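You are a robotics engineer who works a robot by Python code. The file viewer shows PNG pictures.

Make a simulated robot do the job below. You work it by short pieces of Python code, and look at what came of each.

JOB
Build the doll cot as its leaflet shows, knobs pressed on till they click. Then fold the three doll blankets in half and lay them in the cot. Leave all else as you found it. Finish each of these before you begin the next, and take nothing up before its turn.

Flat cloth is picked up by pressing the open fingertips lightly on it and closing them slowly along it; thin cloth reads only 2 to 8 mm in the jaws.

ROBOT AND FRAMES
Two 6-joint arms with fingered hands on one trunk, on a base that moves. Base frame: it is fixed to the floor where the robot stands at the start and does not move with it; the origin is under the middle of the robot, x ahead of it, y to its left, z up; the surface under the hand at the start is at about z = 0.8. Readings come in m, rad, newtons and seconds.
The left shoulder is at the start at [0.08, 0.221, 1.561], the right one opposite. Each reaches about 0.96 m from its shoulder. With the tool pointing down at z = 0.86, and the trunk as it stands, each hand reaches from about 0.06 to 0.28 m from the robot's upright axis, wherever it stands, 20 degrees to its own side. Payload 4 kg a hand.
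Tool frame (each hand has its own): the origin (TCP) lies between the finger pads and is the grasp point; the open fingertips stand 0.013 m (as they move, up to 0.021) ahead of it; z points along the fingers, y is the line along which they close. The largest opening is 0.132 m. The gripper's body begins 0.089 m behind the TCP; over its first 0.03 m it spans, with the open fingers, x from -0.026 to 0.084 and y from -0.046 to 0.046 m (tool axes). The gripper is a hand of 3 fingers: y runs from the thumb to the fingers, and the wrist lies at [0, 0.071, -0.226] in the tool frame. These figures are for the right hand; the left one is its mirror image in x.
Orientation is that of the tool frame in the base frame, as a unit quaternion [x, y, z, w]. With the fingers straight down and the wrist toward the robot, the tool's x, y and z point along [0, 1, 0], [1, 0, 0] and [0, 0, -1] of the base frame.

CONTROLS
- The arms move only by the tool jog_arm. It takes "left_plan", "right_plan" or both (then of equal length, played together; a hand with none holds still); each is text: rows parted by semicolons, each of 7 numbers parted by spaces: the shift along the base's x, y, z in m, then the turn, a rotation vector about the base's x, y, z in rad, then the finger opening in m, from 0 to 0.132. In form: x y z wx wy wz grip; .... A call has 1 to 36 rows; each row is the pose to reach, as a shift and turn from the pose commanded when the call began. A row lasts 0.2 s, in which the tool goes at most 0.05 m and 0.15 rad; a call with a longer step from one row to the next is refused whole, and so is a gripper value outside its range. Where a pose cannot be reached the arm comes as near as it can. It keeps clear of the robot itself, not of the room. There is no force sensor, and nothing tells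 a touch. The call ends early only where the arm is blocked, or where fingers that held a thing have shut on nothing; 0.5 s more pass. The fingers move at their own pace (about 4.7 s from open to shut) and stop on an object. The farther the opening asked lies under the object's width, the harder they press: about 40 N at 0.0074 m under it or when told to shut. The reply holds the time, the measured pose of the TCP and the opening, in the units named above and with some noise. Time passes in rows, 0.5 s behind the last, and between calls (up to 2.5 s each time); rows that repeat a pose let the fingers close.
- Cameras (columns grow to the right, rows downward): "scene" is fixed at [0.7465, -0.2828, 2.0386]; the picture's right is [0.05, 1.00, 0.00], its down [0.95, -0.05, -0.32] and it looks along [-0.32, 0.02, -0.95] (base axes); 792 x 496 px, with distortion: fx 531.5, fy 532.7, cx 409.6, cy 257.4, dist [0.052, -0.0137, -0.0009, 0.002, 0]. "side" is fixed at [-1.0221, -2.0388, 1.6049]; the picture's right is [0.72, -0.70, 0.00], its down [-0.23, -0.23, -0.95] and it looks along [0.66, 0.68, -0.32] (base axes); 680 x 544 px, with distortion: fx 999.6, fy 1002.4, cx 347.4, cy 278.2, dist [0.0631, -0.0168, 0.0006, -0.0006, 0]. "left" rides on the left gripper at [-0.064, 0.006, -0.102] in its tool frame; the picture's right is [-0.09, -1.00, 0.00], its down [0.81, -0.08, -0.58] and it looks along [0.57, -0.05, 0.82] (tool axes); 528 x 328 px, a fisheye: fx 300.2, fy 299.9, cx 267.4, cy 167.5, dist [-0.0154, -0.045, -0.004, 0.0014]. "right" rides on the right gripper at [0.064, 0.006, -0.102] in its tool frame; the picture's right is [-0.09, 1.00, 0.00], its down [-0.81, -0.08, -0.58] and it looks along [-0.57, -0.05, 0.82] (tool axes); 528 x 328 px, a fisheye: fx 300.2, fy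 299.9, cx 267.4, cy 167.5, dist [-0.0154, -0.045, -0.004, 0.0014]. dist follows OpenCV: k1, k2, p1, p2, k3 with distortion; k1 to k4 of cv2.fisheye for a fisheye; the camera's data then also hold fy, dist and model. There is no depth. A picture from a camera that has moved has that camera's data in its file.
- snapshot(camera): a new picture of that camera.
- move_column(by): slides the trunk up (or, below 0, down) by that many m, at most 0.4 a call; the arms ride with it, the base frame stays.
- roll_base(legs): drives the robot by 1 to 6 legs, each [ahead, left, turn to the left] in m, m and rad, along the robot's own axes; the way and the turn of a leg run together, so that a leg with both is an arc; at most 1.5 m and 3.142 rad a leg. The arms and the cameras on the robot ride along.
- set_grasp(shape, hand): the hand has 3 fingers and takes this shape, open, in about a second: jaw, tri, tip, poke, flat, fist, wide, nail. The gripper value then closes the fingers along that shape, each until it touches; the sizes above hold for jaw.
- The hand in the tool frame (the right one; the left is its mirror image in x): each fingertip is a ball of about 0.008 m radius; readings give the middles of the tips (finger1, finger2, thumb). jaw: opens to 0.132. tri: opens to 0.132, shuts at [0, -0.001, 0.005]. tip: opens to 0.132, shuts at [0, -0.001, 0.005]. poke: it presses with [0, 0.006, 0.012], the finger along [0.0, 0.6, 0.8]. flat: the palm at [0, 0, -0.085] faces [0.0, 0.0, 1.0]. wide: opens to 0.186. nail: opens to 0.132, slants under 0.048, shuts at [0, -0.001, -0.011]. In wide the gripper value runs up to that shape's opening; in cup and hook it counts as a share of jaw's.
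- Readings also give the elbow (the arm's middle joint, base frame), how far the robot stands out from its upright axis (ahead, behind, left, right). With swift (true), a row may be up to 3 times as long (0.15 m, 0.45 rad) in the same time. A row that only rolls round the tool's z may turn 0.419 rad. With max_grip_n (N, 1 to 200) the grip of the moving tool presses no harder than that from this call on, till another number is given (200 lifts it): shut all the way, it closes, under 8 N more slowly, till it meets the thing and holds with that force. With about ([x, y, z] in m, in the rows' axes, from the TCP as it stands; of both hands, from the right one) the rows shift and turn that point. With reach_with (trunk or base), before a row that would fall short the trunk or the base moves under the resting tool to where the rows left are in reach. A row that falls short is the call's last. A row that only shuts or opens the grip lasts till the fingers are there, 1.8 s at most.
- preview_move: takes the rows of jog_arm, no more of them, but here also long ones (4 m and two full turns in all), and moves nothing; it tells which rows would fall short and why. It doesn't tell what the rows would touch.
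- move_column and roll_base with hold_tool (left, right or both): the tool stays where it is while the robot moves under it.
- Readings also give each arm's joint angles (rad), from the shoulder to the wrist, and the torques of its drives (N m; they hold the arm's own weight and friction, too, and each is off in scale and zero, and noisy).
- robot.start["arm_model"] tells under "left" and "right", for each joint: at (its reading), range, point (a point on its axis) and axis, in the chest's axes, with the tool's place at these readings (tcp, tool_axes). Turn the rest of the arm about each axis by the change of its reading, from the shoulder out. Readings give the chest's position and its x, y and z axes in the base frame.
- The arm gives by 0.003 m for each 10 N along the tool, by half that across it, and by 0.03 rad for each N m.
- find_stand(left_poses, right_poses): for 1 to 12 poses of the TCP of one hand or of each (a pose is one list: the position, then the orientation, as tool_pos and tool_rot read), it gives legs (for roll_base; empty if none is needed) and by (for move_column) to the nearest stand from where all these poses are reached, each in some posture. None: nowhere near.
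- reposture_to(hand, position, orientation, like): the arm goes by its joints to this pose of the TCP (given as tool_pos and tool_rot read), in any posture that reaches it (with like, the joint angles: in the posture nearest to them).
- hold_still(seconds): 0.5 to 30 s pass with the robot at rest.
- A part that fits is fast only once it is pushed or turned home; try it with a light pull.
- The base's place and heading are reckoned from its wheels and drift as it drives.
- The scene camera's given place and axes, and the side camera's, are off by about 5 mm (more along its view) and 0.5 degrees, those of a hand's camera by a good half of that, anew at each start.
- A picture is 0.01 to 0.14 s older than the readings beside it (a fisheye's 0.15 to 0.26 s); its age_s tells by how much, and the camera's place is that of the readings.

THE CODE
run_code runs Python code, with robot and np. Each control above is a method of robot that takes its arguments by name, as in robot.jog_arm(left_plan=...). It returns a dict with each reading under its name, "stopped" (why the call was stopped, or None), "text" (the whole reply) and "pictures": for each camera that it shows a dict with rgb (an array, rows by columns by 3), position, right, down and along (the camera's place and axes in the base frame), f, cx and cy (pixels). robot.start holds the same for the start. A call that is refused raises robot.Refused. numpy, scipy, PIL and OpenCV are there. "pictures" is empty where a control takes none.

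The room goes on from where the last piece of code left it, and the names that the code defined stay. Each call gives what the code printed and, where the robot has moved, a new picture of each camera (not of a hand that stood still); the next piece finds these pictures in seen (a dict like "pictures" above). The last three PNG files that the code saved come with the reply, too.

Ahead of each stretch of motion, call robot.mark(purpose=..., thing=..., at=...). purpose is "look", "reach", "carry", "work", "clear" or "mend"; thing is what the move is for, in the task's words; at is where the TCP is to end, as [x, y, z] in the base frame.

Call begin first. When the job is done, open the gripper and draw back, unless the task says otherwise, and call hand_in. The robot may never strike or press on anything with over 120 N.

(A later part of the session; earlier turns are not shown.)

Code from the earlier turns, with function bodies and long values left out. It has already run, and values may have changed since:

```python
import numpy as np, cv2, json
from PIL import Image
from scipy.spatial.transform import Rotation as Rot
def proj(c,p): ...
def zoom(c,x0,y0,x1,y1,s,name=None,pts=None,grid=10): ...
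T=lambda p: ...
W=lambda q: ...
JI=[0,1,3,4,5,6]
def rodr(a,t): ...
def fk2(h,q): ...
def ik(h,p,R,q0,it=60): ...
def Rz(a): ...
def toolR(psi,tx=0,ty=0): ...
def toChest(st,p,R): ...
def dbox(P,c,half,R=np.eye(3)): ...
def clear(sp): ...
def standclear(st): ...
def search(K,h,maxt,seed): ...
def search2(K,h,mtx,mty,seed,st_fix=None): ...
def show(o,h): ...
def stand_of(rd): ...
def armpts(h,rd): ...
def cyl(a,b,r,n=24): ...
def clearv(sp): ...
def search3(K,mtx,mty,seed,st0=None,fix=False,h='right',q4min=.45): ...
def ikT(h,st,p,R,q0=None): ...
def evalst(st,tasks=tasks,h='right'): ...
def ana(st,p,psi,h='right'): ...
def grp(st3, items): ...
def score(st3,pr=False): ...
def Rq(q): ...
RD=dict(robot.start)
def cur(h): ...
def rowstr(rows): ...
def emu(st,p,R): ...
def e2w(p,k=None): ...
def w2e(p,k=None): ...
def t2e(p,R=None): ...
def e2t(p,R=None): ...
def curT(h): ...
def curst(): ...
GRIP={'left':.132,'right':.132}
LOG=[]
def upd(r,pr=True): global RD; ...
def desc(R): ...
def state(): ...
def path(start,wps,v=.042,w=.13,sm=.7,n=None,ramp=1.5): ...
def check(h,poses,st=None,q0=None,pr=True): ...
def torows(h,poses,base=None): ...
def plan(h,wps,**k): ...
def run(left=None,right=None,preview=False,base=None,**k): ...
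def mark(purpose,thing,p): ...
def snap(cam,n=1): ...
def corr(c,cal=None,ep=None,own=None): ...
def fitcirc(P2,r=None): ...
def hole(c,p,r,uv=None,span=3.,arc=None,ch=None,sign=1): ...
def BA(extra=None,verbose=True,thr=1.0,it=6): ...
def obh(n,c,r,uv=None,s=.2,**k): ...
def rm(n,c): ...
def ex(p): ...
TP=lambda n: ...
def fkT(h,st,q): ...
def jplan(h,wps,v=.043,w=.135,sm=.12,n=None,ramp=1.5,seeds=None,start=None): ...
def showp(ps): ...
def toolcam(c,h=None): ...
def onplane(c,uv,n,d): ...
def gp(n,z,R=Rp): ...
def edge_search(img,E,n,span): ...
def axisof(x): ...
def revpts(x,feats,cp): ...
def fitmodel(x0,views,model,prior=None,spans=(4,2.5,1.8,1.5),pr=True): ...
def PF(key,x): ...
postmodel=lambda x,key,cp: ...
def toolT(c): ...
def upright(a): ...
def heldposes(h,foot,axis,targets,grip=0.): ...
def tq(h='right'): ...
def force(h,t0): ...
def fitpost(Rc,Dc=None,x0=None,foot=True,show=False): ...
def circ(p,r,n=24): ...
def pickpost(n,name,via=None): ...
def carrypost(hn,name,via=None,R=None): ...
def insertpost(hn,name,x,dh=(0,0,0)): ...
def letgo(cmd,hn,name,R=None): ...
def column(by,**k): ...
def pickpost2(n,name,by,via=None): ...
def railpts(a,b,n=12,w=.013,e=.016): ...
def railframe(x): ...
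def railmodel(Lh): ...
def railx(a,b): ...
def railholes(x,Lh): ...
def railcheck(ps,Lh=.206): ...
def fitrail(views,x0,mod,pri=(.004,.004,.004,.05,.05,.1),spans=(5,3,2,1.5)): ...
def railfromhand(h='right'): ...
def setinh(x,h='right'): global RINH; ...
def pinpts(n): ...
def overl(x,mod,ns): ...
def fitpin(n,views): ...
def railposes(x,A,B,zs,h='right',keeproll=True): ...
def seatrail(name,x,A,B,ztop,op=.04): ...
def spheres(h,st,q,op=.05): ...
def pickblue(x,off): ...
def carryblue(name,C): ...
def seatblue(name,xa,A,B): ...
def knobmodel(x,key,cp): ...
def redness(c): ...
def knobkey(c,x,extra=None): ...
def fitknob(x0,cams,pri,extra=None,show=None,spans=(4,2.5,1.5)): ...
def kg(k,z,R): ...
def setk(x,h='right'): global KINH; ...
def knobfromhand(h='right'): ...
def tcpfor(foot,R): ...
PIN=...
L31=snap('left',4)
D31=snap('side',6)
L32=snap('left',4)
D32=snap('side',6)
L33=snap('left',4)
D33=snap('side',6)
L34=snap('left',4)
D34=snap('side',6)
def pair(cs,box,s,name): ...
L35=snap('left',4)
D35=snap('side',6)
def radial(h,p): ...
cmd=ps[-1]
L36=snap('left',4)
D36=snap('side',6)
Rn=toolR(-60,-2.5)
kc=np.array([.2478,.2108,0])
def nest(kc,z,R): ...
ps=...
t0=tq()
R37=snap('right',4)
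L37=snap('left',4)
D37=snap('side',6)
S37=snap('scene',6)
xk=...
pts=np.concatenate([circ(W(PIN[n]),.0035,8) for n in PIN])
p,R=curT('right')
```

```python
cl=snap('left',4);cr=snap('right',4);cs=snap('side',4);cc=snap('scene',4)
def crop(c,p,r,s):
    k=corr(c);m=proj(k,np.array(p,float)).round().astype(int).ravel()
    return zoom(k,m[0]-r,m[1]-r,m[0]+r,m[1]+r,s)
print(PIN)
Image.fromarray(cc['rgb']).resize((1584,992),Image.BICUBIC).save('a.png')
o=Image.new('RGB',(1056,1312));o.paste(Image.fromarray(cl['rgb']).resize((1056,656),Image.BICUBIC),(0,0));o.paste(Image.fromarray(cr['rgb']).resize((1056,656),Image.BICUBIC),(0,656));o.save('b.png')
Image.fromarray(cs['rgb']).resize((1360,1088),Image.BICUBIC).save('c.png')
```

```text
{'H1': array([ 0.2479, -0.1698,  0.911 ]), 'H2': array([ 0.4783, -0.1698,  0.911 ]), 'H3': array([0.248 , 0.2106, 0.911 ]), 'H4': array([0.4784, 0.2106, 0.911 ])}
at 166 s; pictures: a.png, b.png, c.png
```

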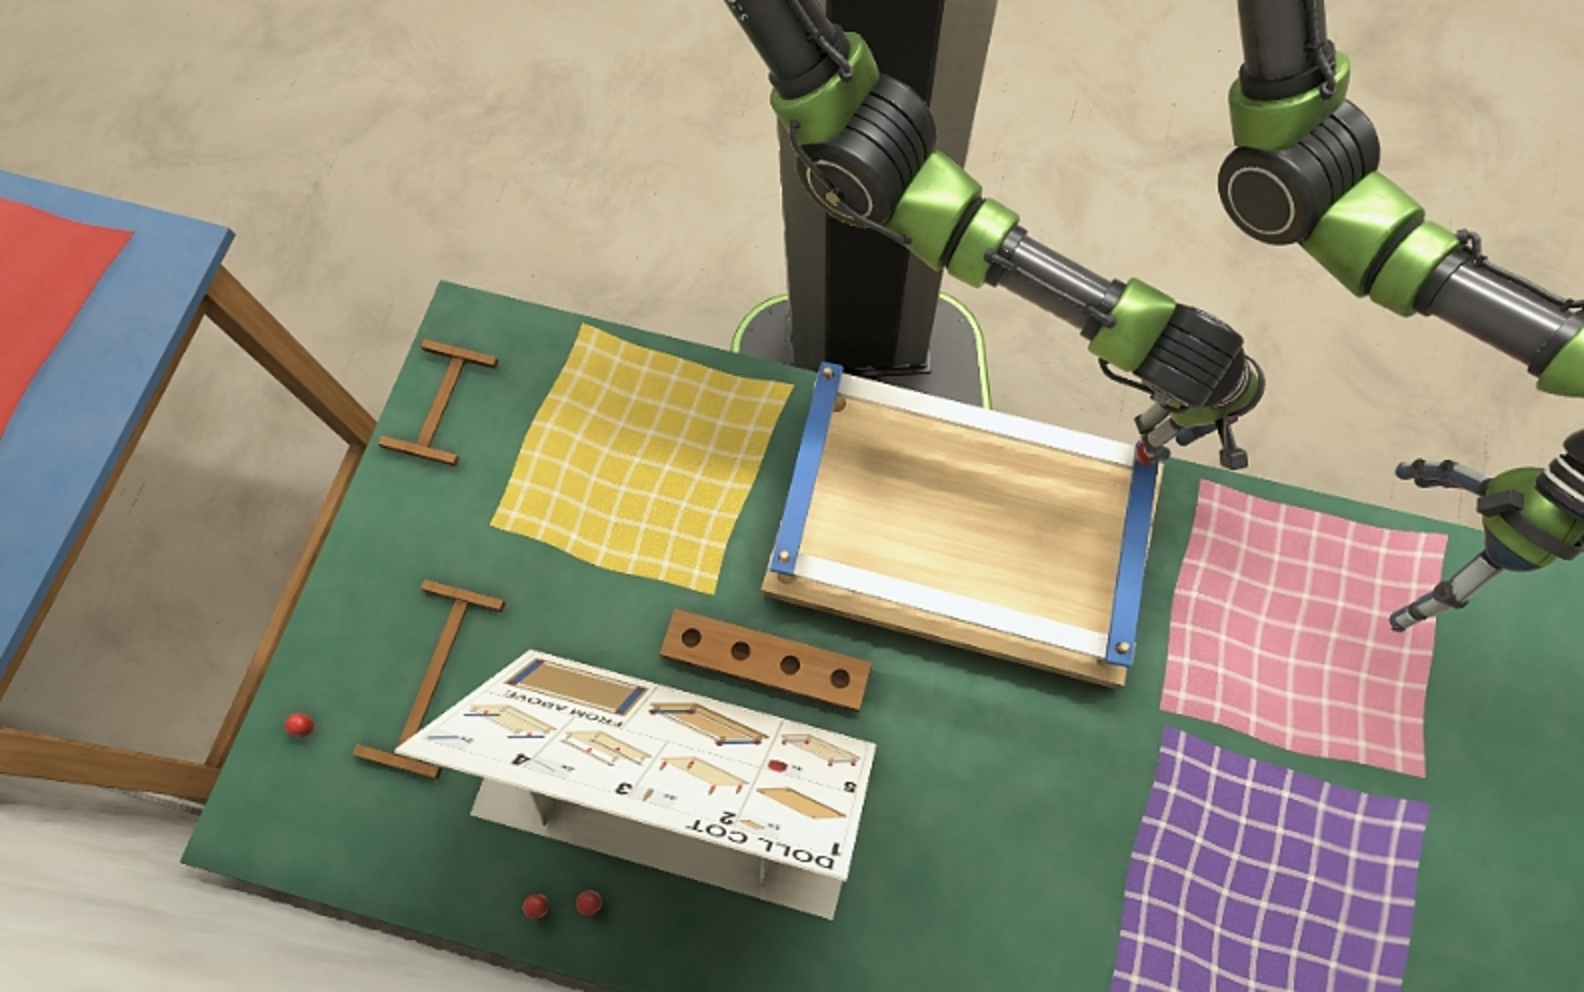

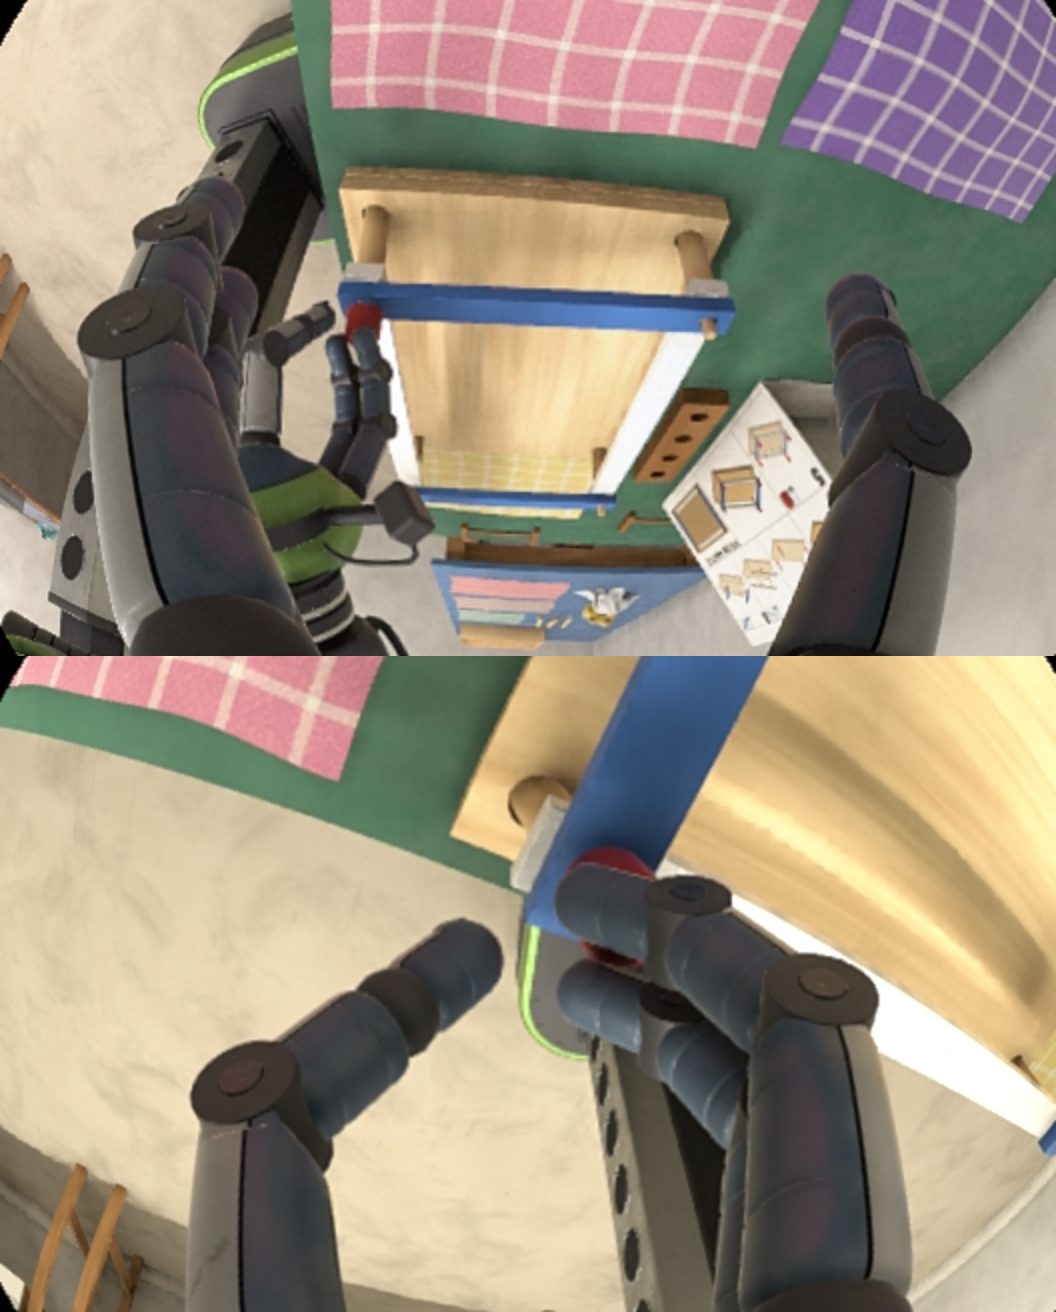

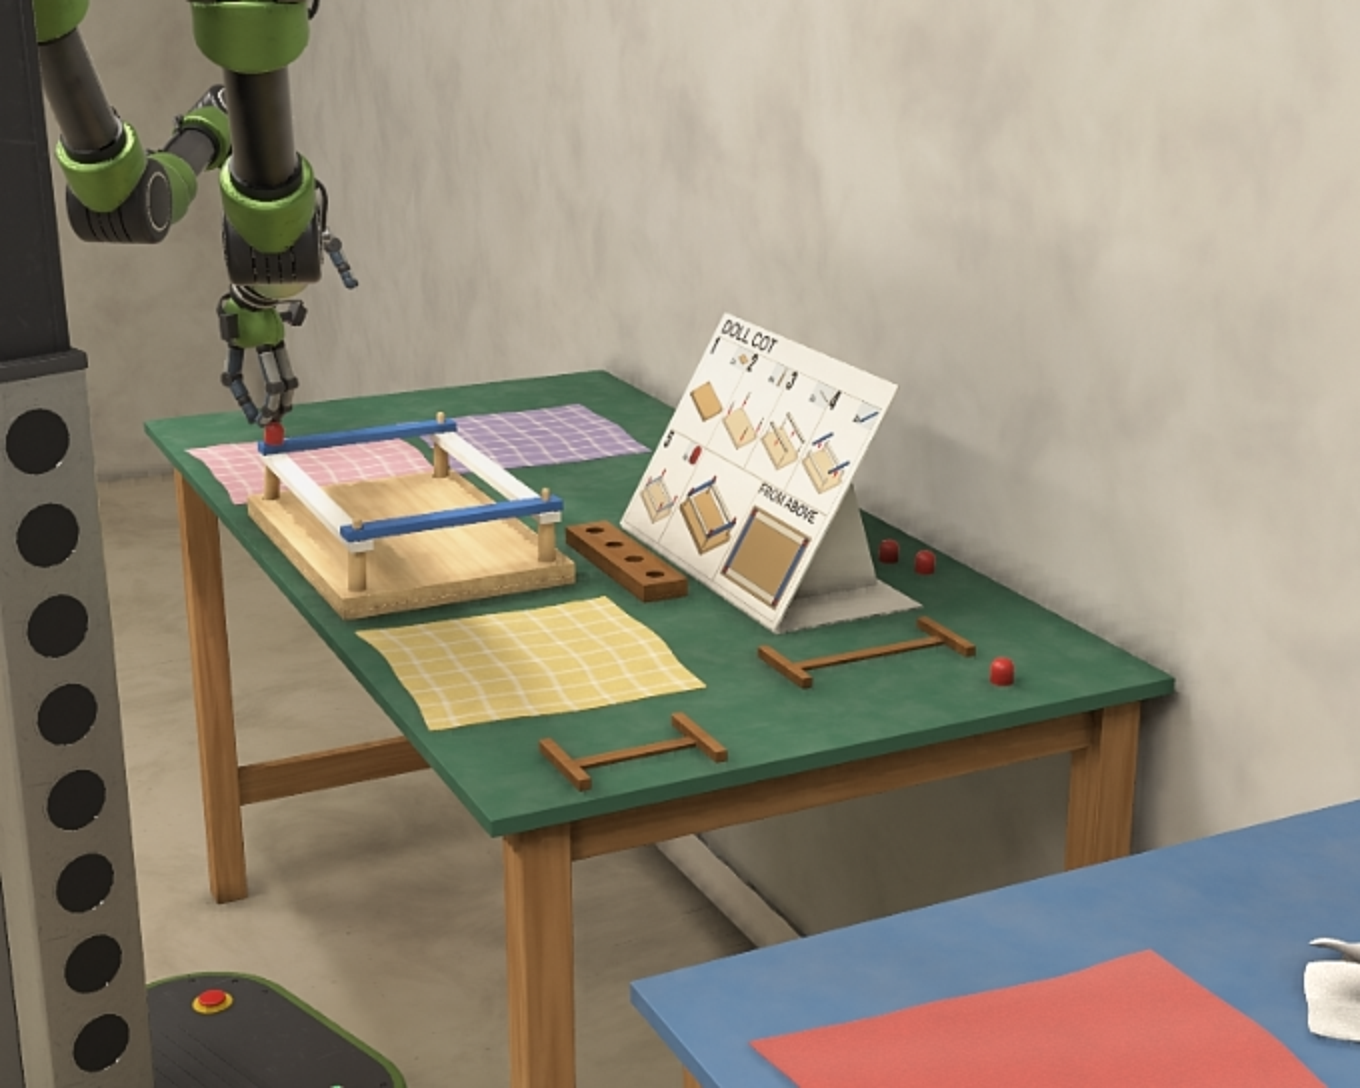

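```python
zoom(cl,150,75,230,185,8,'a.png');zoom(cs,110,195,170,265,12,'b.png')
pre_l,pre_s,pre_r,pre_c=cl,cs,cr,cc
p,R=curT('right');print(p)
tgt=np.array([0.2475,0.2125,0.957])
mark('mend','first knob: lift the fingertips off its dome',tgt)
ps=plan('right',[(tgt,R,GRIP['right'])],v=.008)
print(len(ps),GRIP)
r=run(right=ps)
state()
cl=snap('left',4);cr=snap('right',4);cs=snap('side',4);cc=snap('scene',4)
pair([pre_l,cl],(150,75,230,185),8,'a.png');pair([pre_s,cs],(110,195,170,265),11,'b.png');zoom(cr,200,20,400,220,5,'c.png')
```

```text
[0.2461 0.2141 0.9388]
4 {'left': 0.132, 'right': 0.012}
t 167.0 stand [-0.0208 -0.1876  0.3149  1.5379]
  left [0.3566 0.4199 1.0586] psi 180.0 xz 20.2 yz -0.0 op 0.1319 q [ 0.67   0.464  1.372  0.752 -1.628  2.41 ]
  right [0.2479 0.2114 0.9562] psi -59.9 xz 0.2 yz 2.6 op 0.0117 q [-0.974  0.497  1.066  0.506 -1.124  2.215]
t 167.0 stand [-0.0208 -0.1876  0.3149  1.5379]
  left [0.3566 0.4199 1.0586] psi 180.0 xz 20.2 yz -0.0 op 0.1319 q [ 0.67   0.464  1.372  0.752 -1.628  2.41 ]
  right [0.2479 0.2114 0.9562] psi -59.9 xz 0.2 yz 2.6 op 0.0117 q [-0.974  0.497  1.066  0.506 -1.124  2.215]
at 167 s; pictures: scene, right, side, a.png, b.png, c.png
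```

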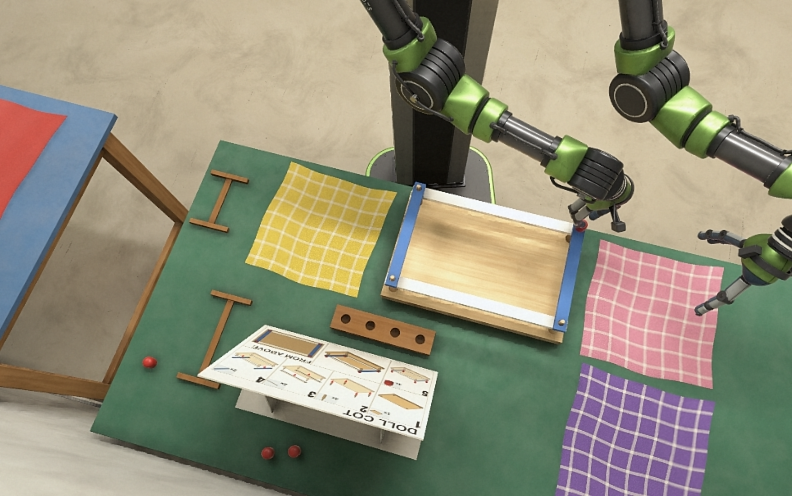

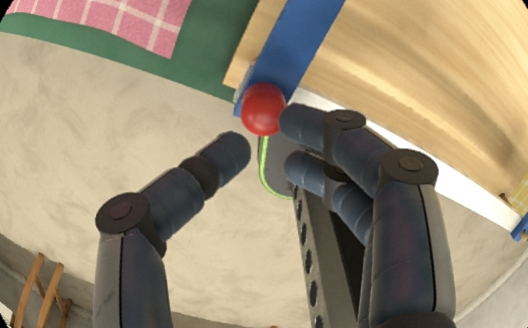

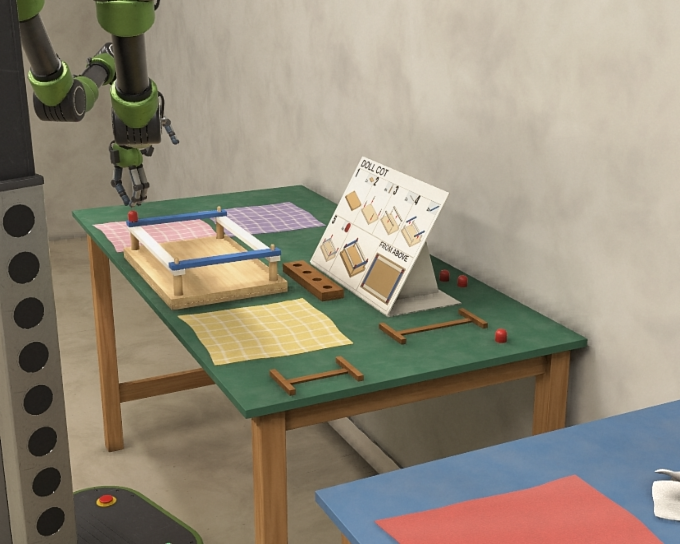

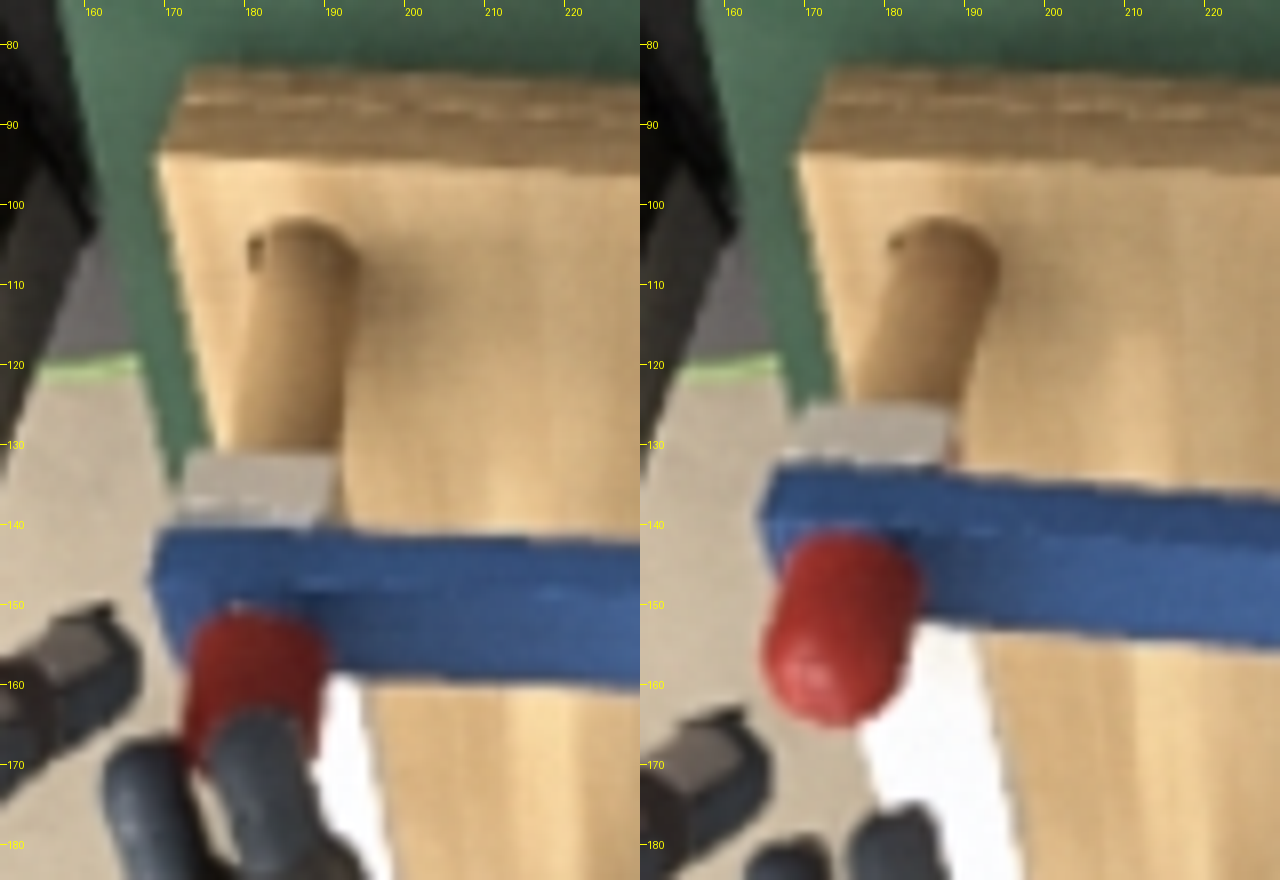

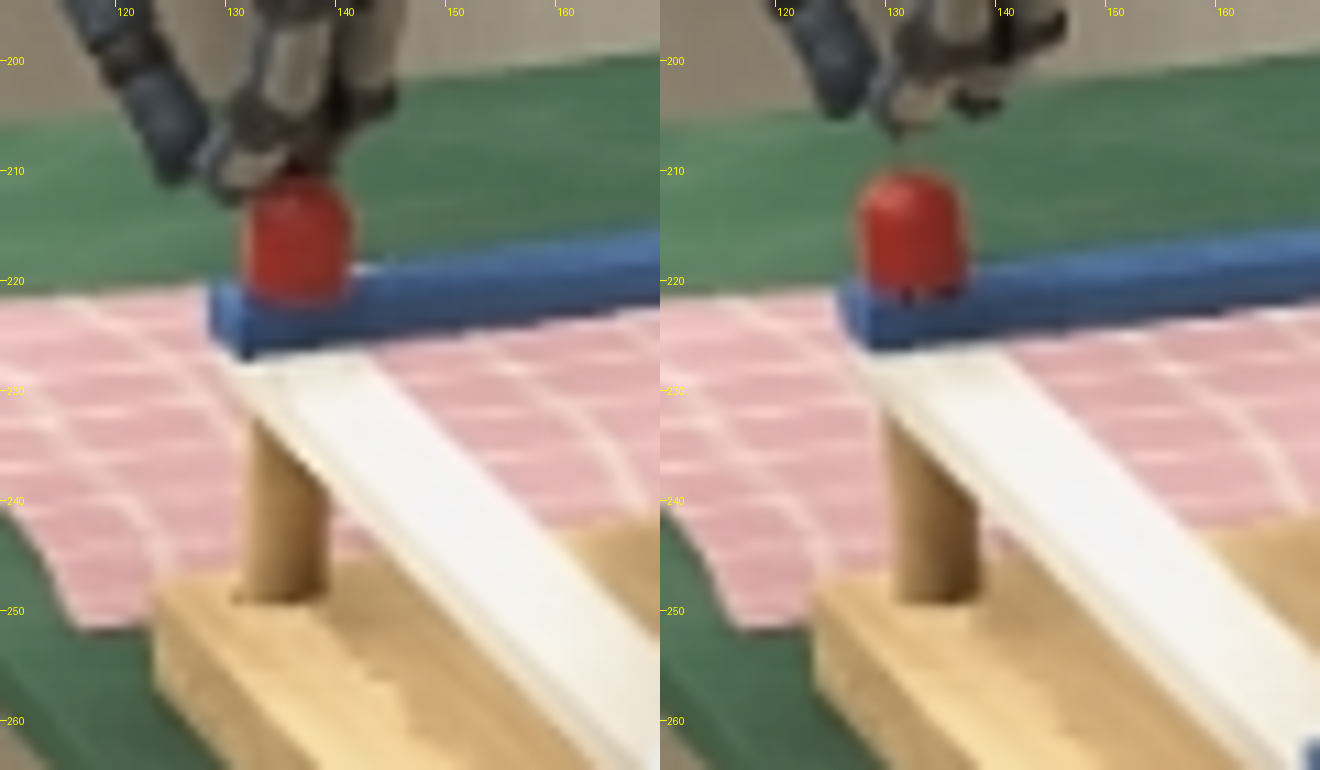

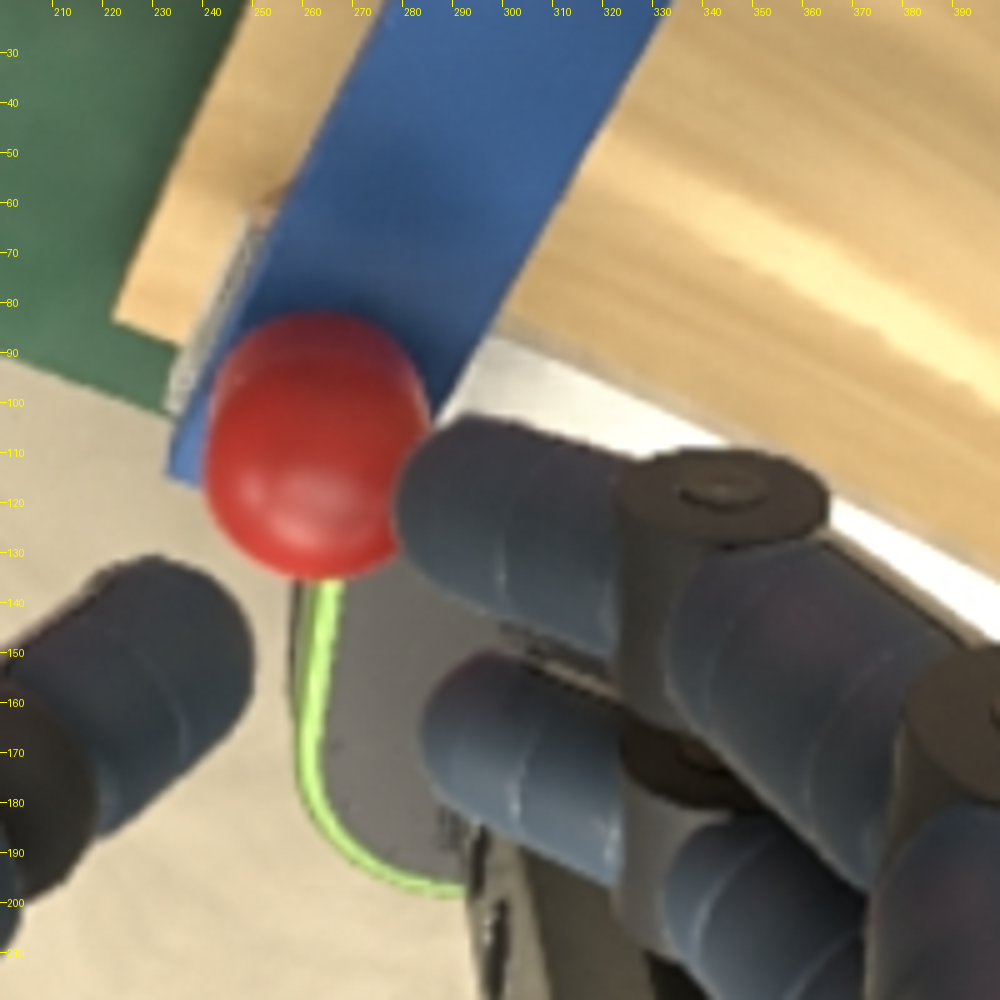

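```python
x0=np.r_[W(np.array([0.249,0.2106,0.8995])),0,0]
print(x0)
xk=fitknob(x0,[cl,cr,cs],np.array([.005,.005,.003,.08,.08]),show='a.png')
print(T(xk[:3]),xk[3:], T(xk[:3]+axisof(xk)*.025))
zoom(corr(cc),370,165,610,355,6,'b.png',pts=proj(corr(cc),[W(PIN[k]) for k in PIN]))
zoom(corr(cl),150,70,390,280,6,'c.png',pts=proj(corr(cl),[W(PIN[k]) for k in PIN]))
print({k:RD[k] for k in RD if 'right' in k})
```

```text
[0.302  0.123  0.8995 0.     0.    ]
fit [ 0.3028  0.124   0.8992 -0.0301  0.0223] sd [0.0001 0.0001 0.0002 0.0111 0.0092] med res 0.46 172
[0.2494 0.2118 0.8992] [-0.0301  0.0223] [0.2485 0.2121 0.9242]
{'right_tool_pos': [0.3044, 0.1241, 0.9562], 'right_tool_rot': [0.994, 0.104, 0.004, 0.022], 'right_opening': 0.0117, 'right_shape': 'jaw', 'right_fingertips': [[0.012, 0.0133, 0.0061], [-0.0124, 0.0146, 0.005], [-0.0004, -0.0143, 0.0045]], 'right_joint angles': [-0.974, 0.497, 0.0, 1.066, 0.506, -1.124, 2.215], 'right_joint torques': [-1.25, 18.89, -0.07, 6.87, 0.14, 0.09, -0.06], 'right_elbow': [0.121, -0.22, 1.227], "right joints allow a turn about the tool's z of": [0.524, -1.047]}
at 167 s; pictures: a.png, b.png, c.png
```

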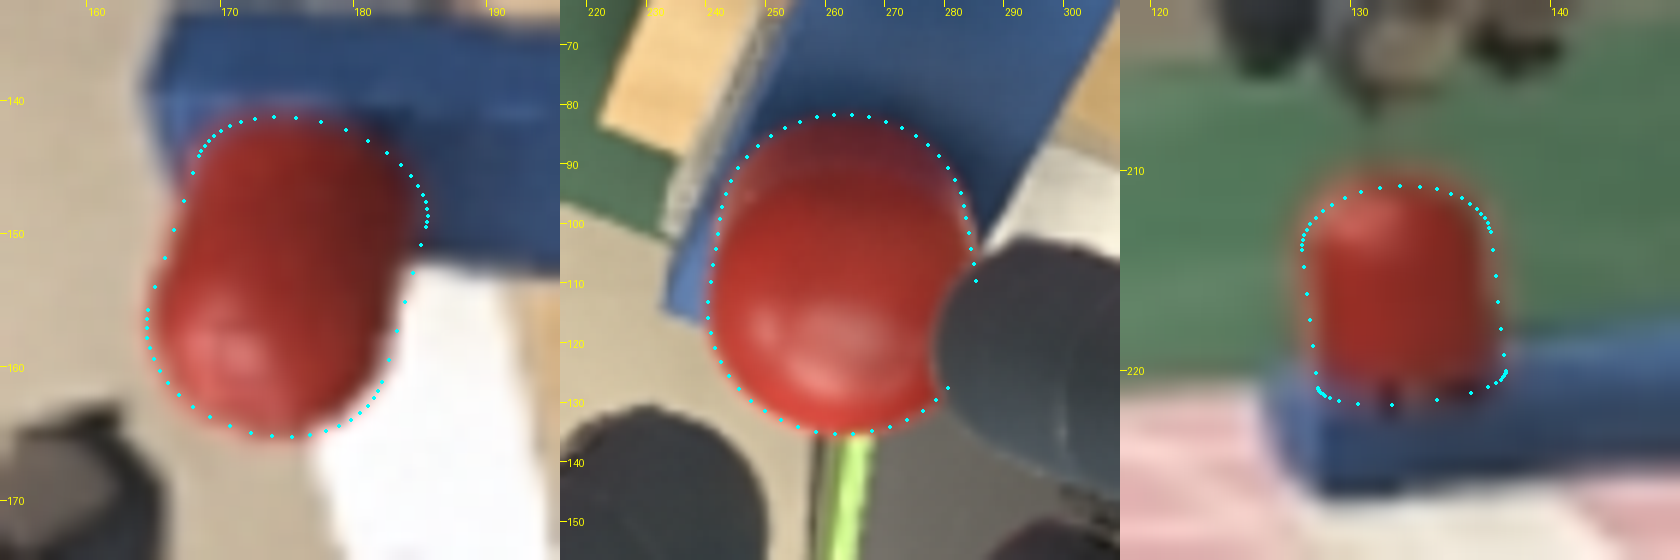

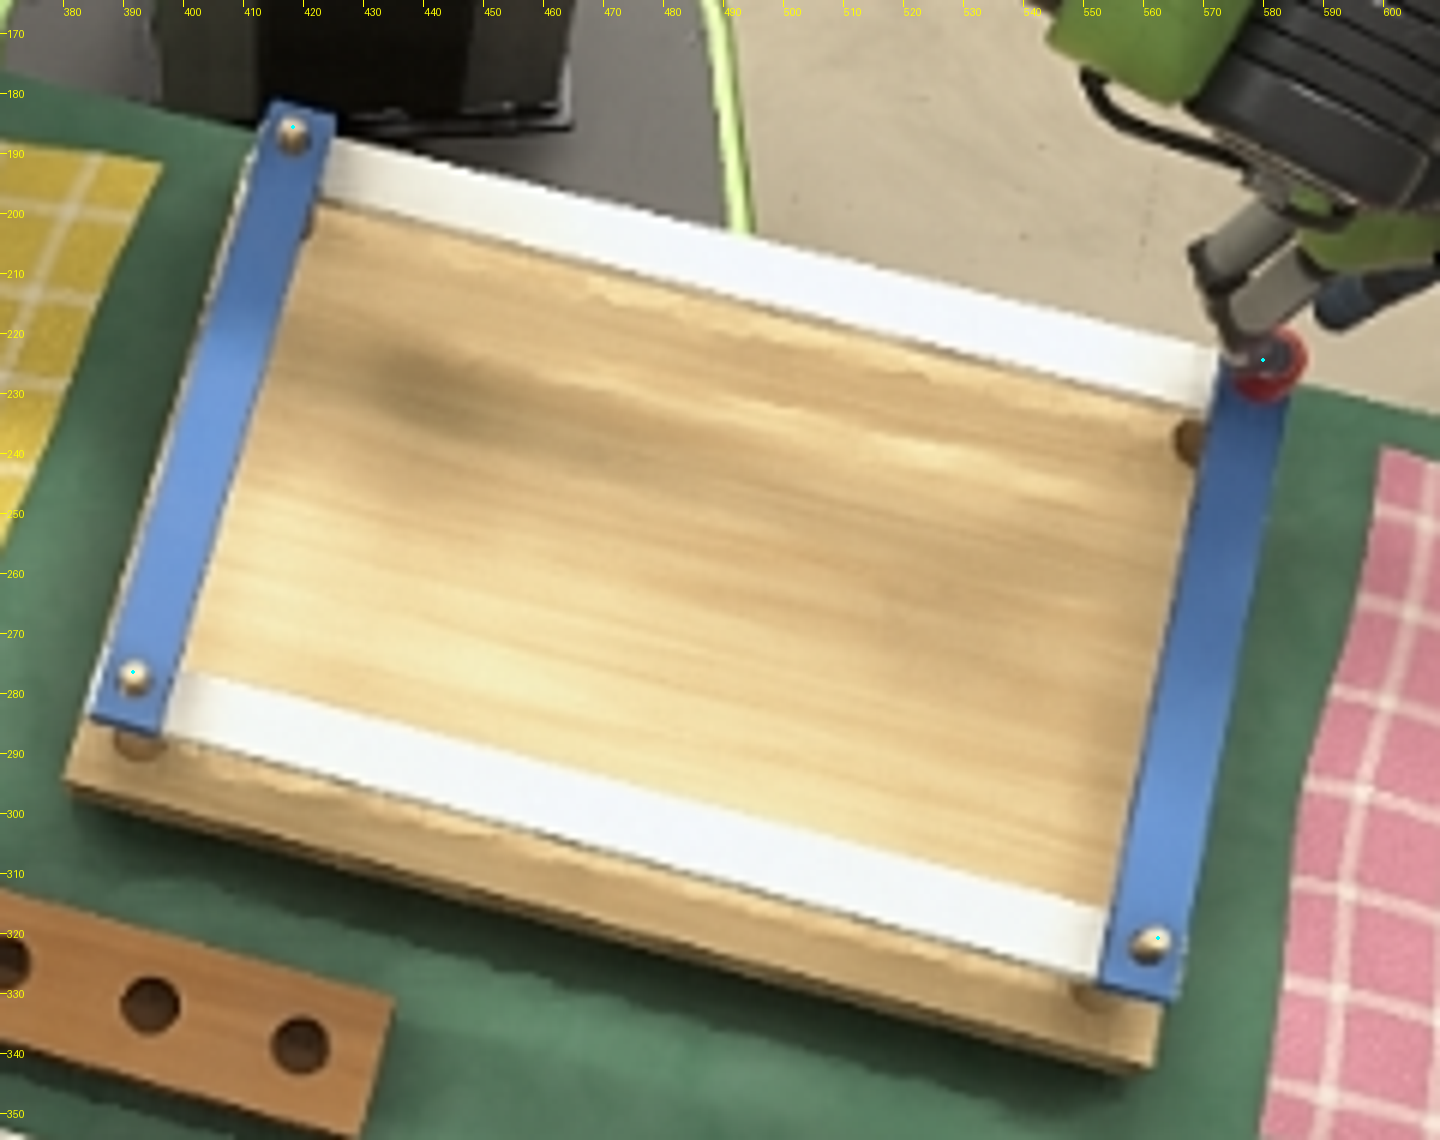

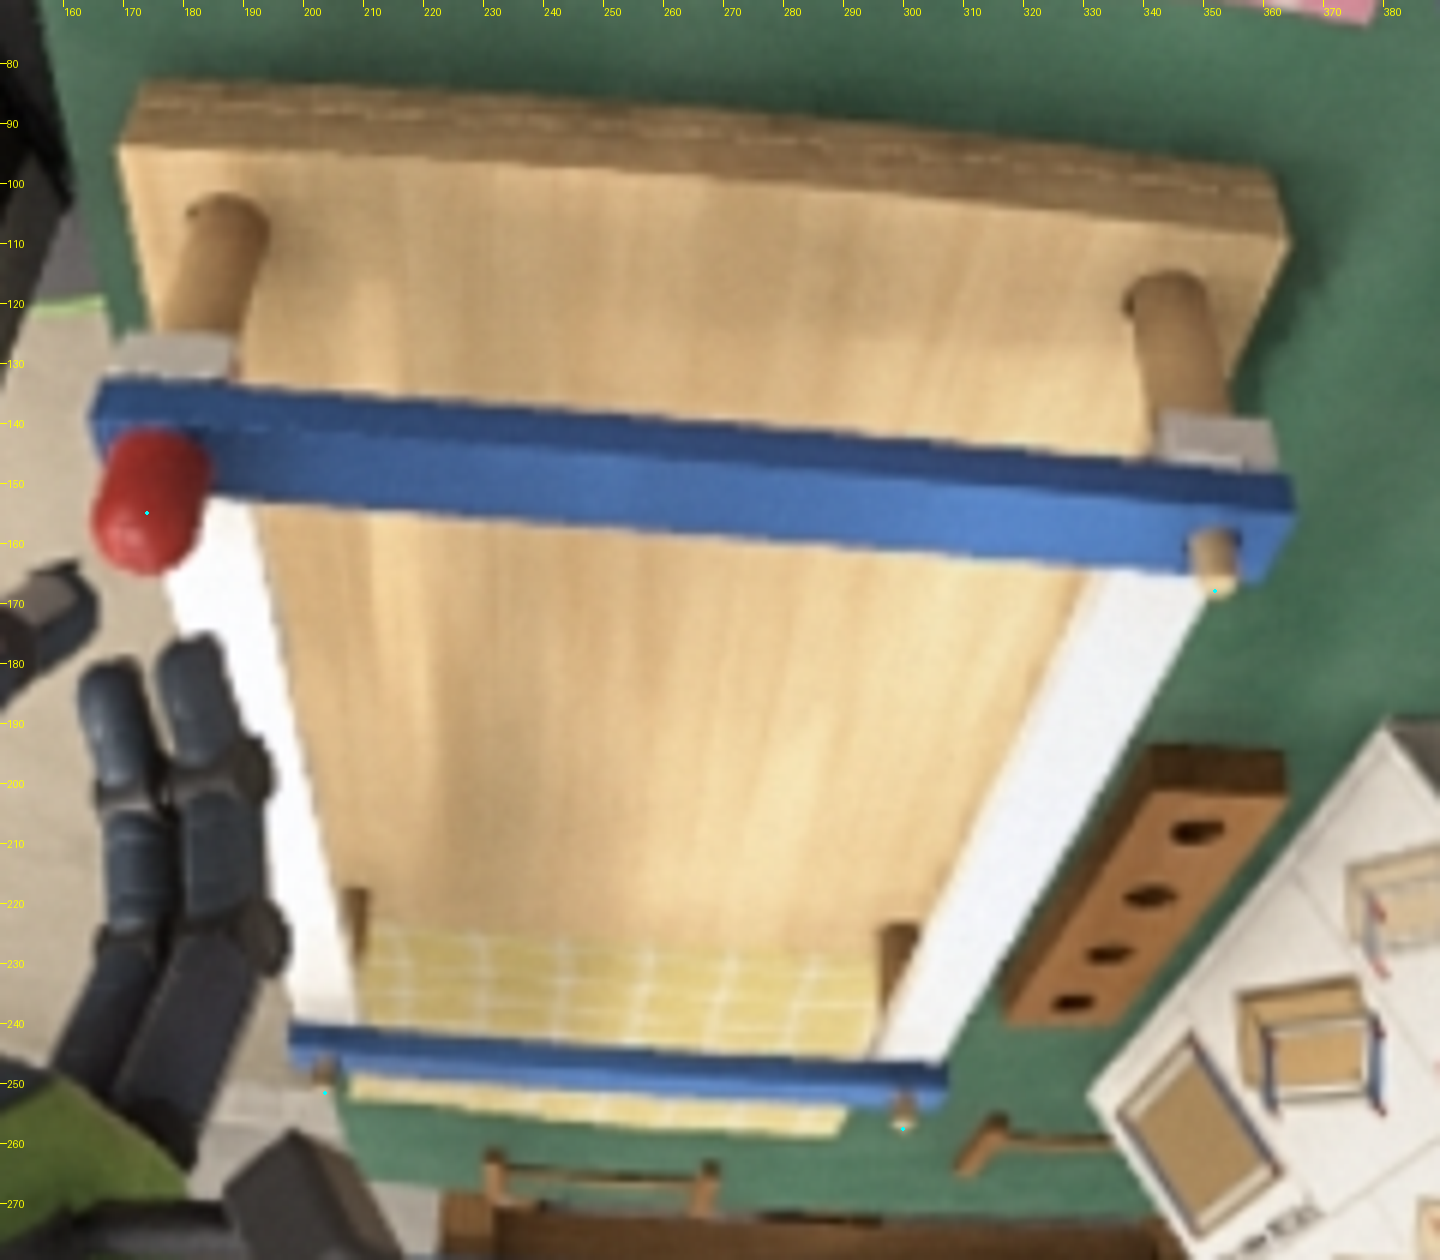

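```python
L=[l for l in LOG if l['time_s']>140]
def logT(l,h='right'):
    return e2t(np.array(l[h+'_tool_pos']),Rot.from_quat(l[h+'_tool_rot']).as_matrix())
for l in L:
    try:
        p,R=logT(l);print(l['time_s'],p.round(4),desc(R),l['right_opening'],np.array(l['right_joint torques'])[JI],l['right_fingertips'],l['stopped'])
    except Exception as e: print('err',e)
print(KINH)
ims=[zoom(c,150,85,215,185,6) for c in (L31,L32,L33,L34,L35,L36,L37,cl)]
o=Image.new('RGB',(390*4,1200))
for i,im in enumerate(ims): o.paste(im,(390*(i%4),600*(i//4)))
o.save('a.png')
ims=[zoom(c,110,190,165,265,7) for c in (D31,D32,D33,D34,D35,D36,D37,cs)]
o=Image.new('RGB',(385*4,1050))
for i,im in enumerate(ims): o.paste(im,(385*(i%4),525*(i//4)))
o.save('b.png')
```

```text
140.4 [ 0.3641 -0.171   0.8978] psi -90.3 xz 1.1 yz 1.7 0.0238 [-1.2   3.92  6.56  0.32  0.22 -0.11] [[0.0119, 0.0182, 0.0048], [-0.0115, 0.0181, 0.0051], [-0.0005, -0.0192, 0.0031]] None
142.6 [ 0.364  -0.1714  0.9413] psi -90.3 xz 1.1 yz 1.7 0.0351 [-1.37  4.26  6.76  0.15  0.03 -0.07] [[0.012, 0.0255, 0.005], [-0.0126, 0.0254, 0.0044], [0.0006, -0.0261, 0.0035]] None
145.4 [ 0.5915 -0.4187  0.8463] psi -125.0 xz 0.2 yz 4.3 0.0428 [-1.55 13.62  6.25  0.13 -0.08 -0.04] [[0.0118, 0.0292, 0.0047], [-0.0117, 0.0303, 0.006], [0.0004, -0.0313, 0.0043]] None
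148.6 [ 0.5924 -0.4172  0.8139] psi -124.9 xz -0.3 yz 4.0 0.0153 [-1.83 13.26  6.2   0.18 -0.04 -0.1 ] [[0.0125, 0.0144, 0.0052], [-0.012, 0.0125, 0.0051], [-0.0005, -0.014, 0.002]] None
153.5 [0.246  0.2116 0.9323] psi -60.0 xz -0.1 yz 6.1 0.0155 [-1.22 20.08  6.38  0.19  0.18 -0.06] [[0.0125, 0.0136, 0.0041], [-0.0116, 0.0119, 0.0046], [0.0005, -0.0152, 0.0032]] None
155.3 [0.2471 0.2142 0.9161] psi -59.8 xz -2.3 yz 4.0 0.0151 [-1.08 16.35  3.76 -0.18  0.34 -0.22] [[0.0117, 0.0132, 0.0045], [-0.0116, 0.0119, 0.0046], [0.0005, -0.0152, 0.0032]] None
156.5 [0.2471 0.2143 0.9141] psi -59.8 xz -1.9 yz 3.6 0.0175 [-0.41  5.68 -2.78 -1.28  0.32 -0.45] [[0.0118, 0.0146, 0.0044], [-0.0132, 0.0136, 0.0061], [-0.0001, -0.0129, 0.0026]] None
158.4 [0.2464 0.2122 0.918 ] psi -59.7 xz -2.3 yz 4.3 0.0167 [-0.36 19.4   6.76  0.14  0.11 -0.09] [[0.0125, 0.0151, 0.0044], [-0.0132, 0.0136, 0.0061], [-0.0001, -0.0128, 0.0006]] None
162.0 [0.2452 0.2146 0.9383] psi -59.9 xz -0.1 yz 2.8 0.0 [-1.26 19.35  6.7   0.22  0.2  -0.13] [[0.0122, -0.0004, 0.0023], [-0.012, -0.0006, 0.003], [0.0001, 0.0008, -0.0002]] None
164.1 [0.2463 0.2129 0.9267] psi -60.0 xz 1.0 yz -0.6 0.0014 [ 1.57 -1.99 -5.34 -2.26 -2.42  0.25] [[0.0121, -0.0035, -0.0002], [-0.0123, -0.0046, 0.0013], [-0.0001, -0.0037, 0.0]] None
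165.6 [0.2461 0.2141 0.9388] psi -59.9 xz 0.2 yz 2.6 0.0124 [-0.06 16.09  5.43 -0.26 -0.17 -0.08] [[0.0115, 0.0139, 0.0045], [-0.0121, 0.0134, 0.0058], [-0.0004, -0.0143, 0.0045]] None
167.0 [0.2479 0.2114 0.9562] psi -59.9 xz 0.2 yz 2.6 0.0117 [-1.25 18.89  6.87  0.14  0.09 -0.06] [[0.012, 0.0133, 0.0061], [-0.0124, 0.0146, 0.005], [-0.0004, -0.0143, 0.0045]] None
(array([0.0003, 0.0012, 0.0157]), array([-0.0679,  0.0467, -0.9966]))
at 167 s; pictures: a.png, b.png
```

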